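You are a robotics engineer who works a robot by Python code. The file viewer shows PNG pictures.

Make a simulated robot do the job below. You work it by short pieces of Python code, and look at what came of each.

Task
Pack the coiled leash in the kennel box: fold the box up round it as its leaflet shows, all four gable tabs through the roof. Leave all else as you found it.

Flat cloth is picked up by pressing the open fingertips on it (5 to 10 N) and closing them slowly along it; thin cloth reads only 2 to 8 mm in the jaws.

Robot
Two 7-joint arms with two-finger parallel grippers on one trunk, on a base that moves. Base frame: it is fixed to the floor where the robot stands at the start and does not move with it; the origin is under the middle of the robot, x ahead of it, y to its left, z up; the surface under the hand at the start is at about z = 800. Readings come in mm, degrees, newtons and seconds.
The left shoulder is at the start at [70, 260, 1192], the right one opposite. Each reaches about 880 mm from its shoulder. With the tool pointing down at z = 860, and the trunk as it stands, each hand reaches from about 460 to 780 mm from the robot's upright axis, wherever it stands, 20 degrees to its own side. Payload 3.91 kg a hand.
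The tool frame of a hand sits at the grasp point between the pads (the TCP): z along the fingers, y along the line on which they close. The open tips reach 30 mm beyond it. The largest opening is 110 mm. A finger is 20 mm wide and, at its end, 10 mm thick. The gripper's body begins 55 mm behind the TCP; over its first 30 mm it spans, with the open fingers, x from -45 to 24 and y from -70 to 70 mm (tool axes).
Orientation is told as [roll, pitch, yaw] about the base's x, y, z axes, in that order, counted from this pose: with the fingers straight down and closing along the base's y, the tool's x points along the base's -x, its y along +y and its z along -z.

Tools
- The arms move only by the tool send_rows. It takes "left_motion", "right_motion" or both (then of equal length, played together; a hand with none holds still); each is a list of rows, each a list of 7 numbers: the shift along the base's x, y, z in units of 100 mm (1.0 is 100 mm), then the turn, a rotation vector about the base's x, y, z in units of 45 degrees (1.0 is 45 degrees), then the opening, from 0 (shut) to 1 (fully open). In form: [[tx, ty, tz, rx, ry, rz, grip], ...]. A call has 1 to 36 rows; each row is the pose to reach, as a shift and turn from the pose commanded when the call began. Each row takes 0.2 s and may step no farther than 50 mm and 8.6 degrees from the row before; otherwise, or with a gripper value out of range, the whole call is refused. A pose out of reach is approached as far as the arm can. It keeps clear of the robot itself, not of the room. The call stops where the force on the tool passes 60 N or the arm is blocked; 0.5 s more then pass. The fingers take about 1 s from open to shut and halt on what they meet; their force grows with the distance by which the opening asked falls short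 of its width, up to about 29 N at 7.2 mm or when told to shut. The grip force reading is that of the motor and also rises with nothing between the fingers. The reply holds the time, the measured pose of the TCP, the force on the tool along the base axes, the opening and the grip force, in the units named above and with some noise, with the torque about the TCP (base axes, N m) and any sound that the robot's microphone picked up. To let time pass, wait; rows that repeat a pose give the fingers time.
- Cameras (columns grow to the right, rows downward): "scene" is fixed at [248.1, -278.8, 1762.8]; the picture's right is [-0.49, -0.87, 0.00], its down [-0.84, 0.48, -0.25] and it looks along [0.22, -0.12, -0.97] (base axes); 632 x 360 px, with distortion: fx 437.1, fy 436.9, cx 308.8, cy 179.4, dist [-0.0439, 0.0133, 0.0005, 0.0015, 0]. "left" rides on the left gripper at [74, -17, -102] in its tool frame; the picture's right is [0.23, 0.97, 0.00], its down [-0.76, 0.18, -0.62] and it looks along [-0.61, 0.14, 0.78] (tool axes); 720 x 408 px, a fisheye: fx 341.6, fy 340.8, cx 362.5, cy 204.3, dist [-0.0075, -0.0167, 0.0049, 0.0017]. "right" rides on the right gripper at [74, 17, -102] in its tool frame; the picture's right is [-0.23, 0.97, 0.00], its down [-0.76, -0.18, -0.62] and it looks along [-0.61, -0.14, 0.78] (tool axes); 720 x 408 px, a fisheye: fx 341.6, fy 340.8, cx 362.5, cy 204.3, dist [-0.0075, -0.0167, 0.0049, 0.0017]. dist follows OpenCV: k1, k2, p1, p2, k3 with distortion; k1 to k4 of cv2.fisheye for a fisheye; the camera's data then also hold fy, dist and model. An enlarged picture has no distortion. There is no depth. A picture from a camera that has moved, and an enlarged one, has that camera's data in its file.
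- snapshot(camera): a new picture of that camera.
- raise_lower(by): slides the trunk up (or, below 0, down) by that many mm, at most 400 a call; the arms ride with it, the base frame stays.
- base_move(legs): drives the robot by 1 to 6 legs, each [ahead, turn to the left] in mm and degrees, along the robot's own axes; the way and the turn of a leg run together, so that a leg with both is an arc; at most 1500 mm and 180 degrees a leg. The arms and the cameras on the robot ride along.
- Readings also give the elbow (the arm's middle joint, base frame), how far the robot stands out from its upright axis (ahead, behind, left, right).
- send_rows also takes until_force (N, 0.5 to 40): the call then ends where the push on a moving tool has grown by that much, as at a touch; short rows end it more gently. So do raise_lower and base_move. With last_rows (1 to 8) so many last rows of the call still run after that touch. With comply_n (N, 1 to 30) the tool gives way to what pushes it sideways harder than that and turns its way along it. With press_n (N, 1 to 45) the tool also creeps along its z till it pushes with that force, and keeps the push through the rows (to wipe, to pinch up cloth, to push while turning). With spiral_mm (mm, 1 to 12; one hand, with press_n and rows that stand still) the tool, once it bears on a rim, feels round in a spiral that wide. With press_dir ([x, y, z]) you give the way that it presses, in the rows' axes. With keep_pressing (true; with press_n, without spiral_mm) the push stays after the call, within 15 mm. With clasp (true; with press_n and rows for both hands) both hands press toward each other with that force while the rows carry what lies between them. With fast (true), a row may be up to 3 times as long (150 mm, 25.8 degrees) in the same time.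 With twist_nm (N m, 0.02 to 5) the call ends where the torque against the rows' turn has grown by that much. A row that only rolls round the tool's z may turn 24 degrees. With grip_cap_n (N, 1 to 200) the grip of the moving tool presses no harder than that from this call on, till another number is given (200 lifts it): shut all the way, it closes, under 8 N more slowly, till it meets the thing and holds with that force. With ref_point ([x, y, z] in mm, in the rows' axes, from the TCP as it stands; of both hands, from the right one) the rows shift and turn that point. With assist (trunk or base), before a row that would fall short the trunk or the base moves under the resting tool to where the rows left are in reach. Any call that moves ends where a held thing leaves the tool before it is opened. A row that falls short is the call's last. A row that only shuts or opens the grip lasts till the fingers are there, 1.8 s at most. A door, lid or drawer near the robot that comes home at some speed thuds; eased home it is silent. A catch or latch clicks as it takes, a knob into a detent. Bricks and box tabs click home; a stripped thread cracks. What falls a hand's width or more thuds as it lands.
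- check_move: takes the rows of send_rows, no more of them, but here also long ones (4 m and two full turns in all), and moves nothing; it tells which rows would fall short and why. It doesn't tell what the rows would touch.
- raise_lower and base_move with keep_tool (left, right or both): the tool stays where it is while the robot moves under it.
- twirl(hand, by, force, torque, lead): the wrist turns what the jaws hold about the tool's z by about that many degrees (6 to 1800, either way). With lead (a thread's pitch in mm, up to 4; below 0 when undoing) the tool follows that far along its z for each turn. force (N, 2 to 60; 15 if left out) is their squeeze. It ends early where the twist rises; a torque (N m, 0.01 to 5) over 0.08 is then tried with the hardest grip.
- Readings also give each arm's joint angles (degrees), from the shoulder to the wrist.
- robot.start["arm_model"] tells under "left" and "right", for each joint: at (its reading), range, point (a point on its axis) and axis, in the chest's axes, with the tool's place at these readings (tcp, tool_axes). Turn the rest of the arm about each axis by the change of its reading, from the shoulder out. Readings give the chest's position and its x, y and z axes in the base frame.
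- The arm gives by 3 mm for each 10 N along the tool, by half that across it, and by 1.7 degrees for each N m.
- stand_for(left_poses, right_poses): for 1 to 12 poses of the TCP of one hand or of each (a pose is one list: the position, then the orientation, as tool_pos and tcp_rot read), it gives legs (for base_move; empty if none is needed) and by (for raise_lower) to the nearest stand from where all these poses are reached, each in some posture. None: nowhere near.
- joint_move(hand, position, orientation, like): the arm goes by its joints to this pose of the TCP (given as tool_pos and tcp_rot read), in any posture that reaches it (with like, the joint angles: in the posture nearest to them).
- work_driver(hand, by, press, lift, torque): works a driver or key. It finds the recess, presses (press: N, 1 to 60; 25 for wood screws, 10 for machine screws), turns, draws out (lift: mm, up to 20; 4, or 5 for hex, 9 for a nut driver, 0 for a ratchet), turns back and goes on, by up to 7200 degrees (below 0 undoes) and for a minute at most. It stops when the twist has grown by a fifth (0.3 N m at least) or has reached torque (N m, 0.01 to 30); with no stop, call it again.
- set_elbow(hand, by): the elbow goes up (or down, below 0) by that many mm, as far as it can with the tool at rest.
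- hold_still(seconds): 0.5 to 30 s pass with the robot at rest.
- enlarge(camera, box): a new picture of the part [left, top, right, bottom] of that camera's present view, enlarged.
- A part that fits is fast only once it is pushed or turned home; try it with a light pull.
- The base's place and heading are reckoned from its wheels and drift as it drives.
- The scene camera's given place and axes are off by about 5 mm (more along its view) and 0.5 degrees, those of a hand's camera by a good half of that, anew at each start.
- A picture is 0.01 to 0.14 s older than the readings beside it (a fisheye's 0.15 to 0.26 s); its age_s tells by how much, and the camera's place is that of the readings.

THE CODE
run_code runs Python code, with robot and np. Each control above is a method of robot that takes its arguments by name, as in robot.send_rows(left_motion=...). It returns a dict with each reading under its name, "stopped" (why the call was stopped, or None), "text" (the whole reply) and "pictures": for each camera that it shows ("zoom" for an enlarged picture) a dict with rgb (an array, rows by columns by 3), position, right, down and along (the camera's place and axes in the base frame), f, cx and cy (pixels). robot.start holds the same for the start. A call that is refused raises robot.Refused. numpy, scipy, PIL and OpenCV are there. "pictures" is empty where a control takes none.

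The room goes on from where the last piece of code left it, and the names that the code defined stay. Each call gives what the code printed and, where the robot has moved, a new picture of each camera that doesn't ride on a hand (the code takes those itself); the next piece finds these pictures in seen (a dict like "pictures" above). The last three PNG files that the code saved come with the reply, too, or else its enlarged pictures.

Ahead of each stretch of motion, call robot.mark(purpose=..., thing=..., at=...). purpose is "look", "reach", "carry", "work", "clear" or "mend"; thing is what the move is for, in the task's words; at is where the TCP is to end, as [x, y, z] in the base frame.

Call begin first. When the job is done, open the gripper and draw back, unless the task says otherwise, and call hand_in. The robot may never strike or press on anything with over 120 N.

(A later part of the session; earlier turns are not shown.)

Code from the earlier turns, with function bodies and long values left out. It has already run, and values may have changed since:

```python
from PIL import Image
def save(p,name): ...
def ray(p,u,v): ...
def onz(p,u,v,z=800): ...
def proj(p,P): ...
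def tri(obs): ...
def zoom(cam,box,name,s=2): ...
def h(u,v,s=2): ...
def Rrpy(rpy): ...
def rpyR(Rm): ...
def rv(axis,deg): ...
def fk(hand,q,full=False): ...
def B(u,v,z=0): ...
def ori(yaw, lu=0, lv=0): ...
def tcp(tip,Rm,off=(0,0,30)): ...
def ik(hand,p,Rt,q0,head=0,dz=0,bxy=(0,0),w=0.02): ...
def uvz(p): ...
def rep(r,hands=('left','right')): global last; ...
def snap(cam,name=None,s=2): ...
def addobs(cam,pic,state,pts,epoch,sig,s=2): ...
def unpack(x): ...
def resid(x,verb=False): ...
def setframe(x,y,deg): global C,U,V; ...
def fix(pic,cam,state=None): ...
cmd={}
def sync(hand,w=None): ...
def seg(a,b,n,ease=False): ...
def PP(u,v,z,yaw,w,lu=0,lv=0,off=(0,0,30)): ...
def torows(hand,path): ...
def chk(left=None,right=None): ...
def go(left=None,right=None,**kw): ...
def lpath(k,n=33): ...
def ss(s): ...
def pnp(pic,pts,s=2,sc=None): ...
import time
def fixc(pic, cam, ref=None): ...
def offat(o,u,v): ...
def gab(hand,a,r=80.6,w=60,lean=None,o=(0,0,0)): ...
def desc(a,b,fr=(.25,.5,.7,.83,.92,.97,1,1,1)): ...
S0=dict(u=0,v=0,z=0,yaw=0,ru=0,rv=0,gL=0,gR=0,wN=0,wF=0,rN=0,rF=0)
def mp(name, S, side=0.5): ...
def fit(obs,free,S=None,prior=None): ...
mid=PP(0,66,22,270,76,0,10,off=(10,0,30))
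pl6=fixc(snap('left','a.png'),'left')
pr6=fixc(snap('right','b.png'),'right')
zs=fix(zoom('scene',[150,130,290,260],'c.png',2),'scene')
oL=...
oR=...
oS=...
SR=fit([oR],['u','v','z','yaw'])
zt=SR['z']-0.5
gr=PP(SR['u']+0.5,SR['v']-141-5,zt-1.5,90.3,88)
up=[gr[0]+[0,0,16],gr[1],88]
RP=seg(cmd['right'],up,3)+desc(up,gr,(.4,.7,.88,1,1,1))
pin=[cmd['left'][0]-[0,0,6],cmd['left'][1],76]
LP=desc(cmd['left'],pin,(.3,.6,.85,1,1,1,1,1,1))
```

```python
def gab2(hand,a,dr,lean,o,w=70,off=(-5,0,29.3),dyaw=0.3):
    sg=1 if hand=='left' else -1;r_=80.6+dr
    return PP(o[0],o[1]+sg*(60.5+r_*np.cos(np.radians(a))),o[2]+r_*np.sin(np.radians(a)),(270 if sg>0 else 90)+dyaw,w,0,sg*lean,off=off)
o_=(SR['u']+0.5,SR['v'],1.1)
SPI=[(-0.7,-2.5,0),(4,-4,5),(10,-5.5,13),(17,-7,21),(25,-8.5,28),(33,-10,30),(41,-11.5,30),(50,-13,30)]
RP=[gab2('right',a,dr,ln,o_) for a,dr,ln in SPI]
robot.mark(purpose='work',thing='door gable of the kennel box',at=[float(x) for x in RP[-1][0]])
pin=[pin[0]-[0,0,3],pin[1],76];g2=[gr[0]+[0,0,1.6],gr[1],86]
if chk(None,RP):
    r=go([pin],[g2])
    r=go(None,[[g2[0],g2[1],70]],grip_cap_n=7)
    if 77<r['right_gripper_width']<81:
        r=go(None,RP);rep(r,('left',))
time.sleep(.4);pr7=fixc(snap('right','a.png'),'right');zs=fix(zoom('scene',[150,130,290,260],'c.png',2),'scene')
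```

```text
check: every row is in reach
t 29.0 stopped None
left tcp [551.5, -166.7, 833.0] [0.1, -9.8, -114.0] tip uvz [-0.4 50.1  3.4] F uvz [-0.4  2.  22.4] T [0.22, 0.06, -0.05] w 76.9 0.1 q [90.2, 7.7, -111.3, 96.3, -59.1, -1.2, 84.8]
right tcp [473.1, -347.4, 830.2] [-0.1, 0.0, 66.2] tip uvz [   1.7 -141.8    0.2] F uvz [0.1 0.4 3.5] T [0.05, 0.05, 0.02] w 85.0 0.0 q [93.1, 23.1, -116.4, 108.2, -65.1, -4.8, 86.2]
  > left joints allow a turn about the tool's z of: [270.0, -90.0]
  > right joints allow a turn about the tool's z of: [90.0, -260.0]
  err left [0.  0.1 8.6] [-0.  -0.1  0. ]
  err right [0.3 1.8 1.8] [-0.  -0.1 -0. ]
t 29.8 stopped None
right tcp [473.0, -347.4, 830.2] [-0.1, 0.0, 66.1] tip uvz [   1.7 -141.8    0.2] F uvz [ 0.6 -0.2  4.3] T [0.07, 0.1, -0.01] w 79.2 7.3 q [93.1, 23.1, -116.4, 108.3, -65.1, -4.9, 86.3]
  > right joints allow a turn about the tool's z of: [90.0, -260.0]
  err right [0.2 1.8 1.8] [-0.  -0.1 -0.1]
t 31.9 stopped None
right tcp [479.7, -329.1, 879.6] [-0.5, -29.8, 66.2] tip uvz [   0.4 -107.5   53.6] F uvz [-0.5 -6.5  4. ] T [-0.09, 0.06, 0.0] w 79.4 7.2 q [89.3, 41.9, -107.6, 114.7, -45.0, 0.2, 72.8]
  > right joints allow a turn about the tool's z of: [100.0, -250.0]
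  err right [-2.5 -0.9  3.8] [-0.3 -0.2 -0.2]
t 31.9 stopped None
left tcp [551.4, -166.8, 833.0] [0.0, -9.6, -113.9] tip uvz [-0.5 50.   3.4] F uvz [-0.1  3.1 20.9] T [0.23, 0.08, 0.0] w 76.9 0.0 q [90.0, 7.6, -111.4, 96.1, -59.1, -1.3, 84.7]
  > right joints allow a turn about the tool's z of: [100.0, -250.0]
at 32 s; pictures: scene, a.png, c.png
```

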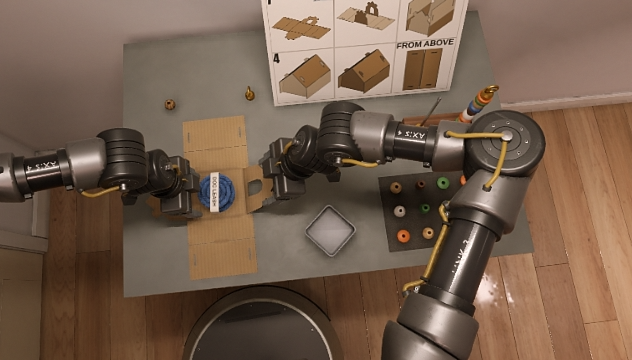

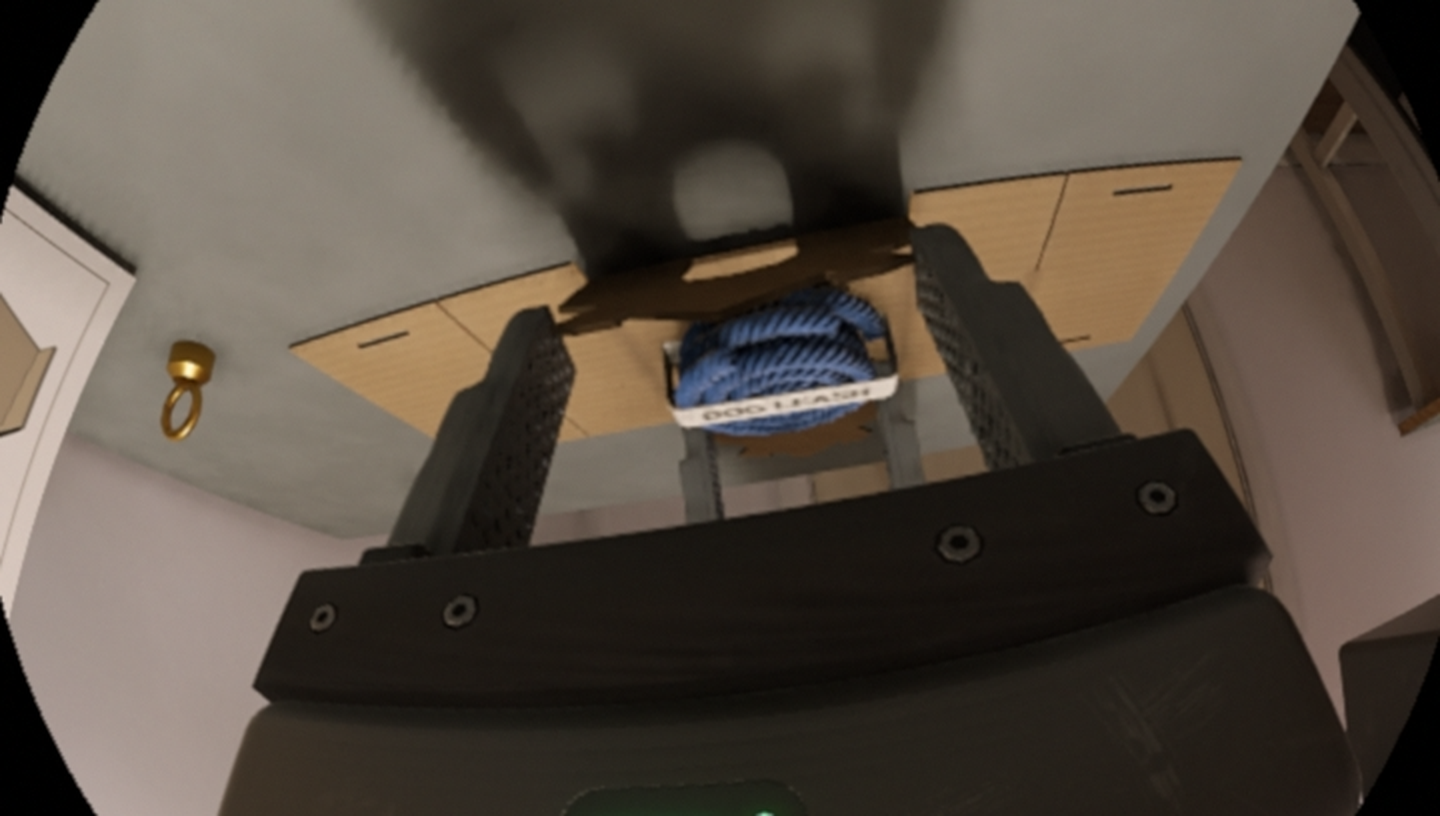

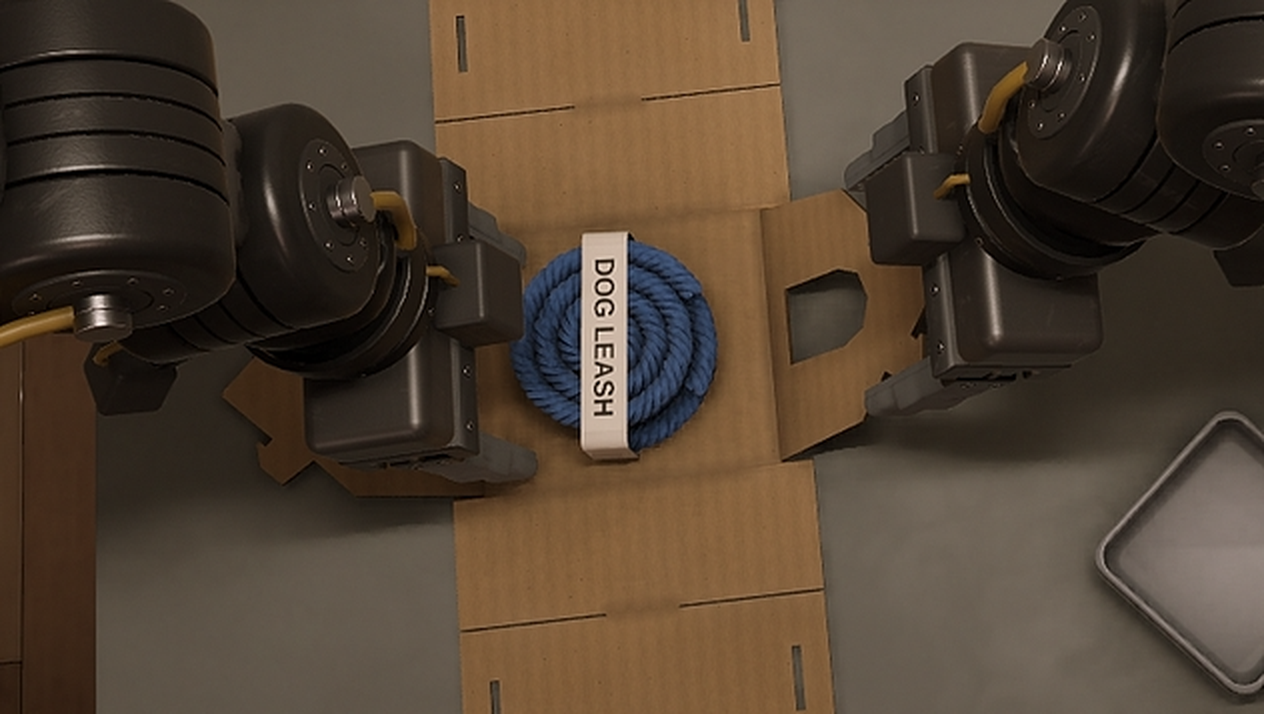

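```python
ref=snap('right');za=fixc(zoom('right',[260,90,480,200],'a.png',2),'right',ref)
zs=fix(zoom('scene',[225,160,295,220],'c.png',2),'scene')
```

```text
at 32 s; pictures: a.png, c.png
```

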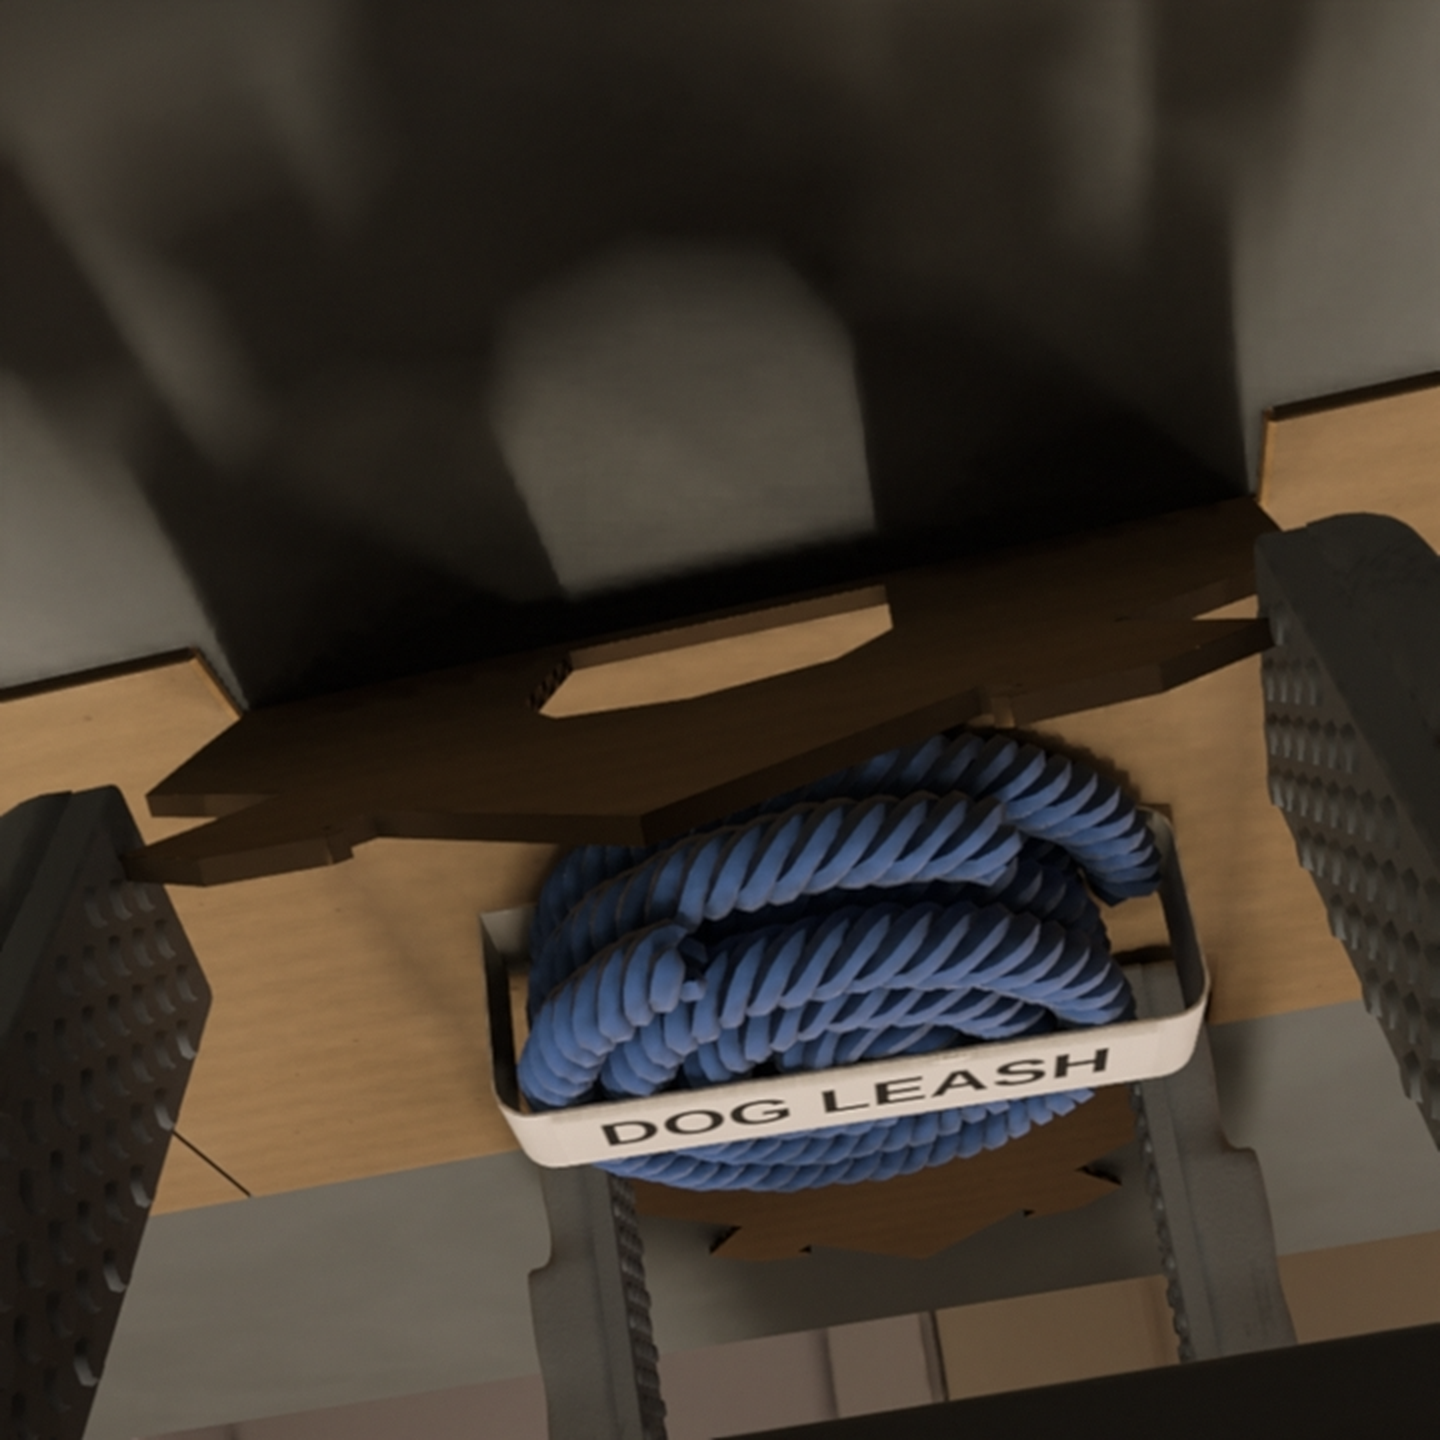

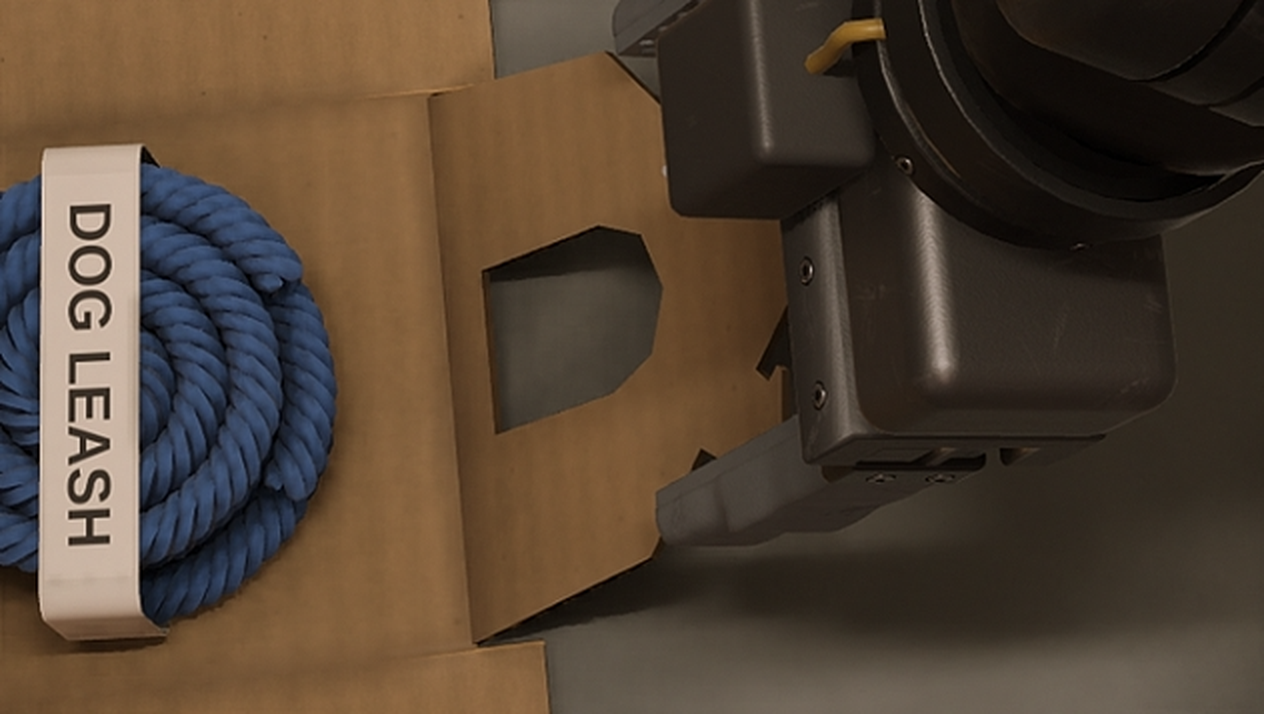

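```python
def intool(pic,hand,uv,y,s=2):
    o,d=ray(pic,*h(*uv,s));pc,Rc,_=cmd[hand];o=Rc.T@(o-pc);d=Rc.T@d;return o+d*(y-o[1])/d[1]
print(intool(za,'right',(126,869),-40),intool(za,'right',(1271,632),40))
Sx=fit([(za,{'RtabF1':(129,880),'RtabN1':(1273,646),'Rapex':(642,847),'Rapex-':(640,815),'RshF':(152,815),'RwallFR':(192,661),'RwallNR':(1274,421),'RdoorN':(887,603),'RdoorF':(573,671),'RtabF2':(204,886),'RtabN2':(1163,691)})],['u','v','z','yaw','gR'],dict(S0,gR=45))
pc,Rc,_=cmd['right'];pv=Rc.T@((mp('RtabF1',Sx,0)+mp('RtabN1',Sx,0))/2-pc);print(pv)
fit([(zs,{'RshF':(606,54),'RshN':(651,557),'RdoorF':(482,271),'RdoorN':(495,434),'RdoorT':(663,289),'RwallNR':(544,641),'RbaseFR':(429,96),'RbaseNR':(475,643)})],['u','v','yaw','gR'],dict(S0,gR=45));
print('leash edge',uvz(onz(zs,*h(337,390),812)))
```

```text
[  6.8 -40.   24.2] [ 4.5 40.  28.3]
{'u': 1.36, 'v': 7.24, 'z': -1.38, 'yaw': 0.67, 'gR': 41.37} rms 0.27 worst RwallFR 0.35
[ 6.4 -0.6 24.8]
{'u': -0.47, 'v': 4.31, 'yaw': 0.49, 'gR': 42.84} rms 0.29 worst RshF 0.57
leash edge [ -5.1 -35.9  12. ]
at 32 s; pictures: none, as the robot has not moved
```

```python
o_=(1.8,3.0,1.1);pv=np.array([6.0,0,25.3])
q=uvz(cmd['right'][0]+cmd['right'][1]@pv);dv=-(q[1]-o_[1])-60.5;dz=q[2]-o_[2];a0=np.degrees(np.arctan2(dz,dv));dr0=np.hypot(dv,dz)-80.6;print(a0,dr0)
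angs=[48,55,63,71,79,87,94,100,105,108.5,110,110]
RP=[gab2('right',a,np.interp(a,[a0,60,80,110],[dr0,dr0+1.5,dr0+1.5,dr0+0.5]),30,o_,off=pv) for a in angs]
if chk(None,RP):
    robot.mark(purpose='work',thing='door gable of the kennel box',at=[float(x) for x in RP[-1][0]])
    r=go(None,RP,grip_cap_n=11);rep(r,('left',))
time.sleep(.3);ref=snap('right','a.png');pr8=fixc(ref,'right');zs=fix(zoom('scene',[190,150,280,225],'c.png',2),'scene')
```

```text
41.839404690406624 -6.019153417265045
check: every row is in reach
t 34.9 stopped None
right tcp [515.7, -251.8, 899.5] [-0.6, -30.4, 66.6] tip uvz [  1.7 -21.9  73.6] F uvz [1.  0.4 3.6] T [-0.03, -0.11, 0.0] w 79.2 8.6 q [90.4, 30.3, -105.0, 112.8, -46.0, -2.3, 82.6]
  > right joints allow a turn about the tool's z of: [90.0, -260.0]
  err right [0.7 2.  2.9] [ 0.2 -0.5  0.1]
t 34.9 stopped None
left tcp [551.5, -166.8, 833.0] [0.0, -9.7, -114.0] tip uvz [-0.5 50.   3.4] F uvz [ 0.2  2.1 21.6] T [0.19, 0.11, -0.04] w 76.9 0.2 q [90.0, 7.7, -111.4, 96.1, -59.0, -1.3, 84.7]
  > right joints allow a turn about the tool's z of: [90.0, -260.0]
at 35 s; pictures: scene, a.png, c.png
```

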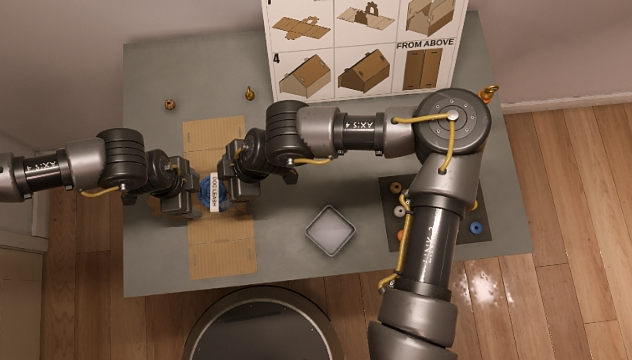

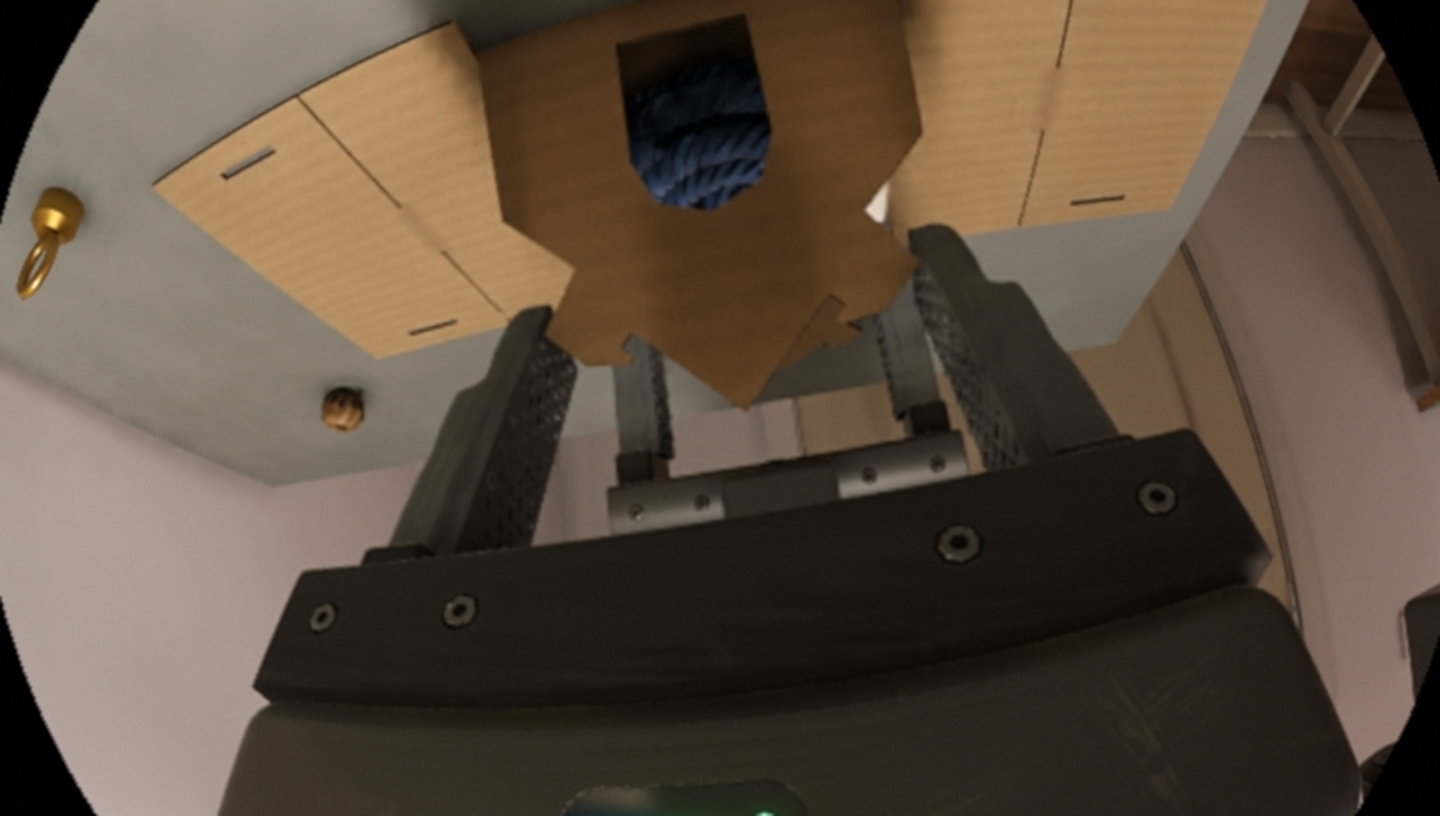

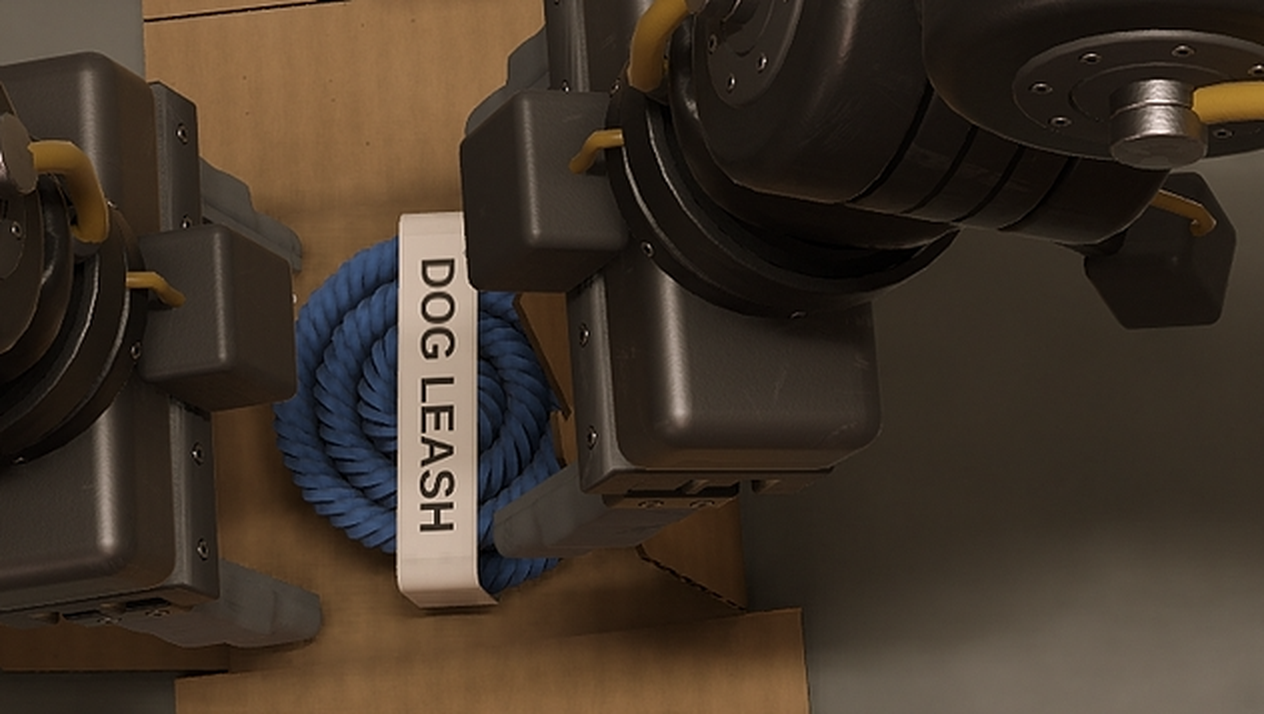

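```python
def bright(name,g=0.6):
    im=np.array(Image.open(name)).astype(float);im=(im/np.percentile(im,99.7)).clip(0,1)**g*255;Image.fromarray(im.astype(np.uint8)).save(name)
def hz(cam,box,name,g=0.7):
    ref=snap(cam);z=fixc(zoom(cam,box,name,2),cam,ref);bright(name,g);return z
F6=['u','v','z','yaw','ru','rv']
o8=(pr8,{'FroofR':(153,187),'FcutR':(299,97),'RwallFR':(453,24),'FcutR1':(401,207),'FcutL1':(443,251),'FroofL':(376,360),'NcutR1':(1058,68),'NcutL1':(1043,130),'NcutL':(1019,226),'NroofL':(1171,210),'RshF-':(502,220),'RshN-':(922,131),'RtabF0-':(574,268),'RtabN0-':(864,209),'Rapex-':(746,408),'RdoorF-':(616,43),'RdoorN-':(746,13)})
S8=fit([o8],F6+['gR'],dict(S0,gR=110));fit([o8],F6[:4]+['gR'],dict(S0,gR=110))
z8=hz('right',[215,0,500,210],'a.png')
```

```text
{'u': 1.86, 'v': 2.53, 'z': -3.02, 'yaw': 0.36, 'ru': -0.14, 'rv': 0.42, 'gR': 107.97} rms 0.54 worst FroofL 1.32
{'u': 1.84, 'v': 2.65, 'z': -3.07, 'yaw': 0.24, 'gR': 107.87} rms 0.82 worst NroofL 1.63
at 35 s; pictures: a.png
```

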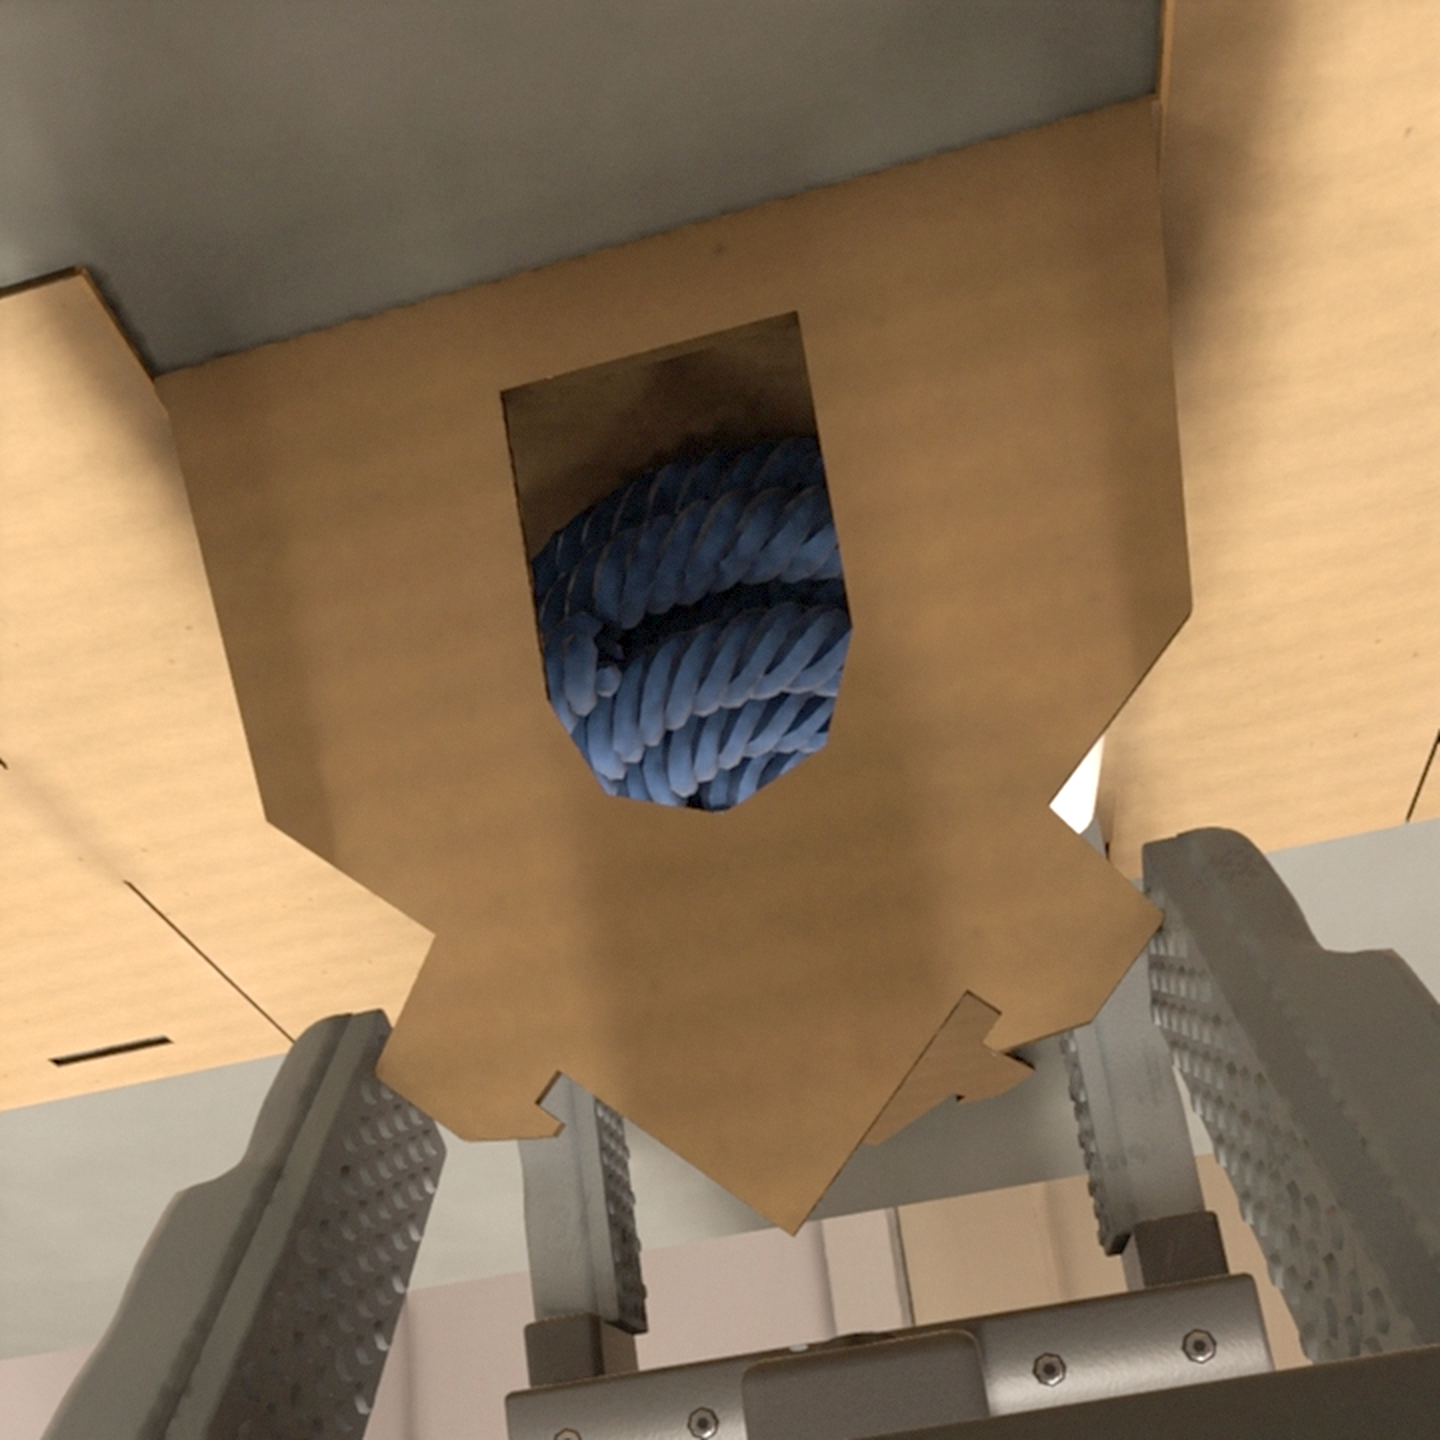

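```python
o8z=(z8,{'RwallFR':(79,277),'RshF-':(266,821),'RshN-':(1192,611),'RtabF0-':(434,934),'RtabN0-':(1049,804),'Rapex-':(793,1235),'RdoorF-':(500,391),'RdoorN-':(797,310),'RtabF6-':(559,1071),'RtabN6-':(968,990),'RtabF1-':(375,1076),'RtabN1-':(1166,917),'RtabF2-':(468,1140),'RtabN2-':(1090,1022),'FcutL1':(125,882),'RdoorT-':(722,812)})
S8=fit([o8,o8z],F6+['gR'],S8)
pc,Rc,_=cmd['right'];print(Rc.T@((mp('RtabF1',S8,0)+mp('RtabN1',S8,0))/2-pc))
angs=[107,102,97,93.5,92,92,92]
RP=[gab2('right',a,np.interp(a,[92,110],[dr0+2.5,dr0+0.5]),30,o_,off=pv) for a in angs]
r=go(None,RP)
r=go(None,[[RP[-1][0],RP[-1][1],88]])
time.sleep(.6);ref=snap('right','b.png');pr9=fixc(ref,'right');z9=hz('right',[215,0,500,210],'a.png');zs=fix(zoom('scene',[205,155,295,225],'c.png',2),'scene')
```

```text
{'u': 1.77, 'v': 2.52, 'z': -2.82, 'yaw': 0.32, 'ru': -0.34, 'rv': 0.41, 'gR': 107.63} rms 0.48 worst FroofL 1.3
[ 6.3 -0.7 23.1]
t 36.4 stopped None
right tcp [503.7, -274.0, 903.6] [-0.4, -30.0, 66.3] tip uvz [ -0.2 -47.3  77.6] F uvz [ 1.6 -0.8 -1.9] T [-0.06, -0.15, -0.08] w 79.2 8.6 q [91.0, 33.9, -104.9, 114.6, -46.7, -1.2, 81.1]
  > right joints allow a turn about the tool's z of: [90.0, -260.0]
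  err right [-1.9  0.8  0.6] [-0.1 -0.2 -0.1]
t 38.2 stopped None
right tcp [506.4, -272.7, 903.5] [-0.5, -30.0, 66.4] tip uvz [  1.7 -45.   77.5] F uvz [ 0.7  0.5 -0.6] T [-0.05, -0.01, 0.01] w 87.9 0.0 q [91.0, 33.8, -104.9, 114.3, -46.6, -1.2, 81.0]
  > right joints allow a turn about the tool's z of: [90.0, -260.0]
  err right [0.8 2.1 0.5] [-0.1 -0.3 -0. ]
at 38 s; pictures: scene, b.png, a.png, c.png
```

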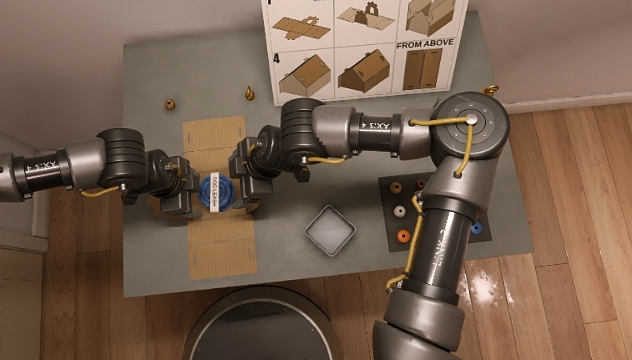

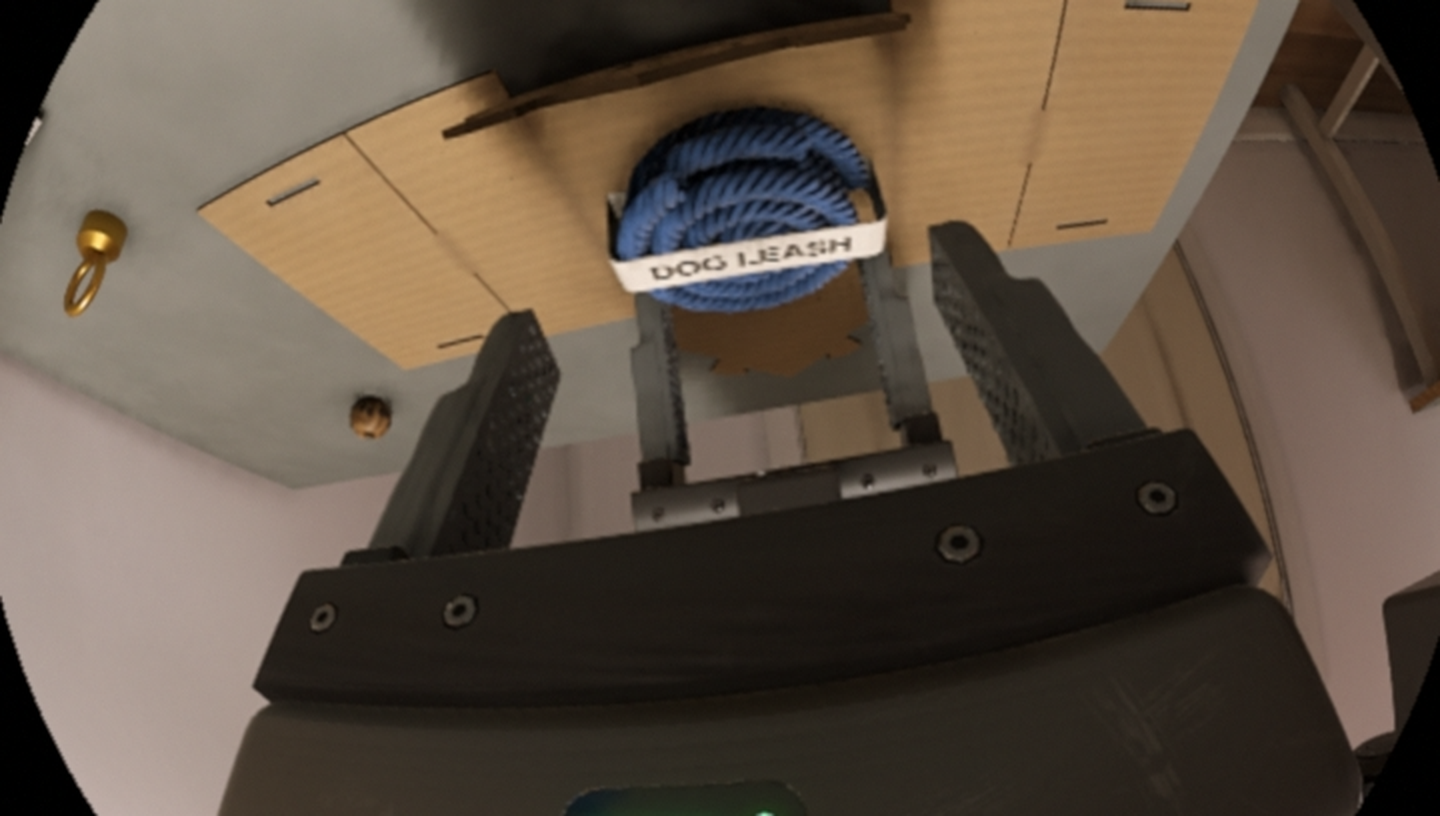

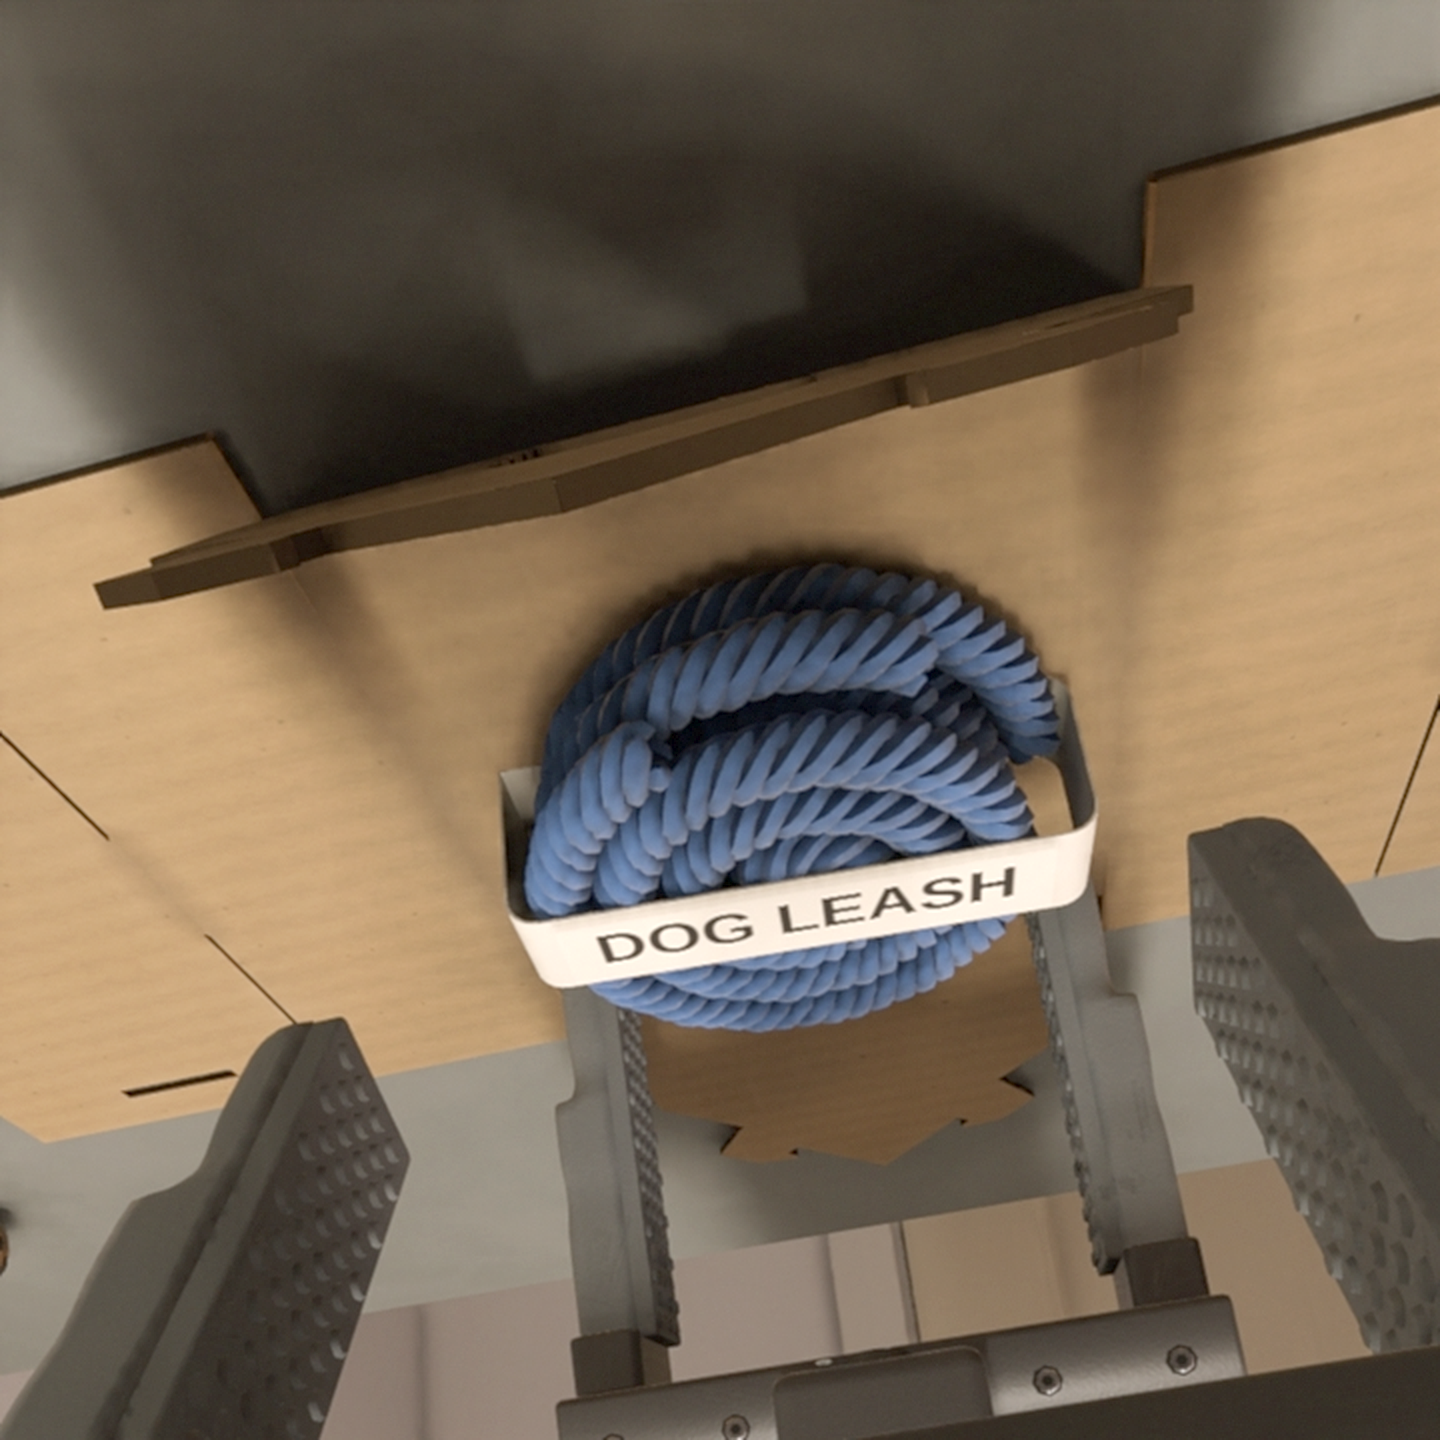

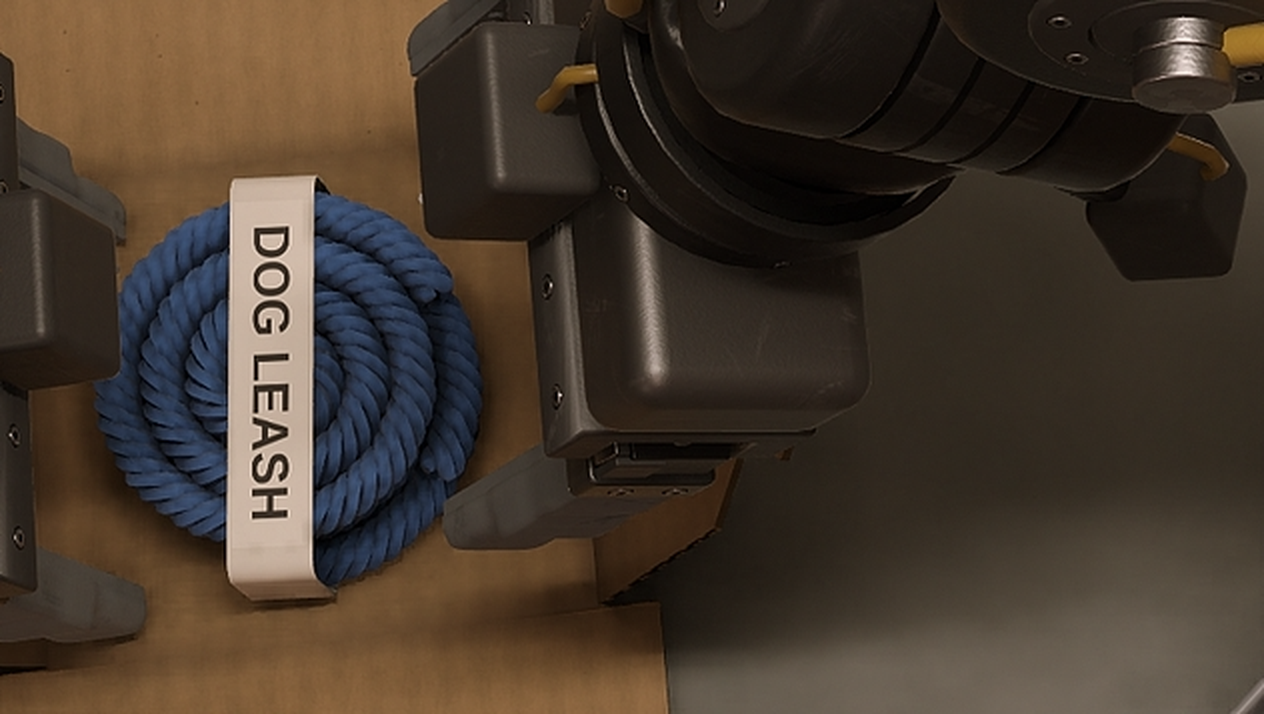

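```python
o9=(pr9,{'FroofR':(198,210),'FcutR':(345,134),'RwallFR':(494,72),'FcutR1':(437,235),'FcutL1':(475,273),'FroofL':(403,370),'NcutR1':(1043,110),'NcutL1':(1030,163),'NcutL':(1009,246),'NroofL':(1152,231)})
o9z=(z9,{'RwallFR':(209,441),'RwallNR':(1156,182),'RtabF1-':(93,585),'RtabF1':(104,610),'Rapex-':(553,479),'Rapex':(561,513),'RshN-':(1192,285),'RshN':(1193,309),'RtabN1':(1178,331),'RshF-':(151,560),'FcutL1':(207,935),'FcutR1':(108,838),'FroofL':(46,1142),'NcutL':(1377,876)})
S9=fit([o9,o9z],F6+['gR'],dict(S8,gR=70))
z9b=hz('right',[215,0,500,210],'a.png')
```

```text
{'u': 1.05, 'v': 2.13, 'z': -0.64, 'yaw': 0.3, 'ru': -0.26, 'rv': 0.33, 'gR': 54.04} rms 0.58 worst FroofL 1.68
at 38 s; pictures: a.png
```

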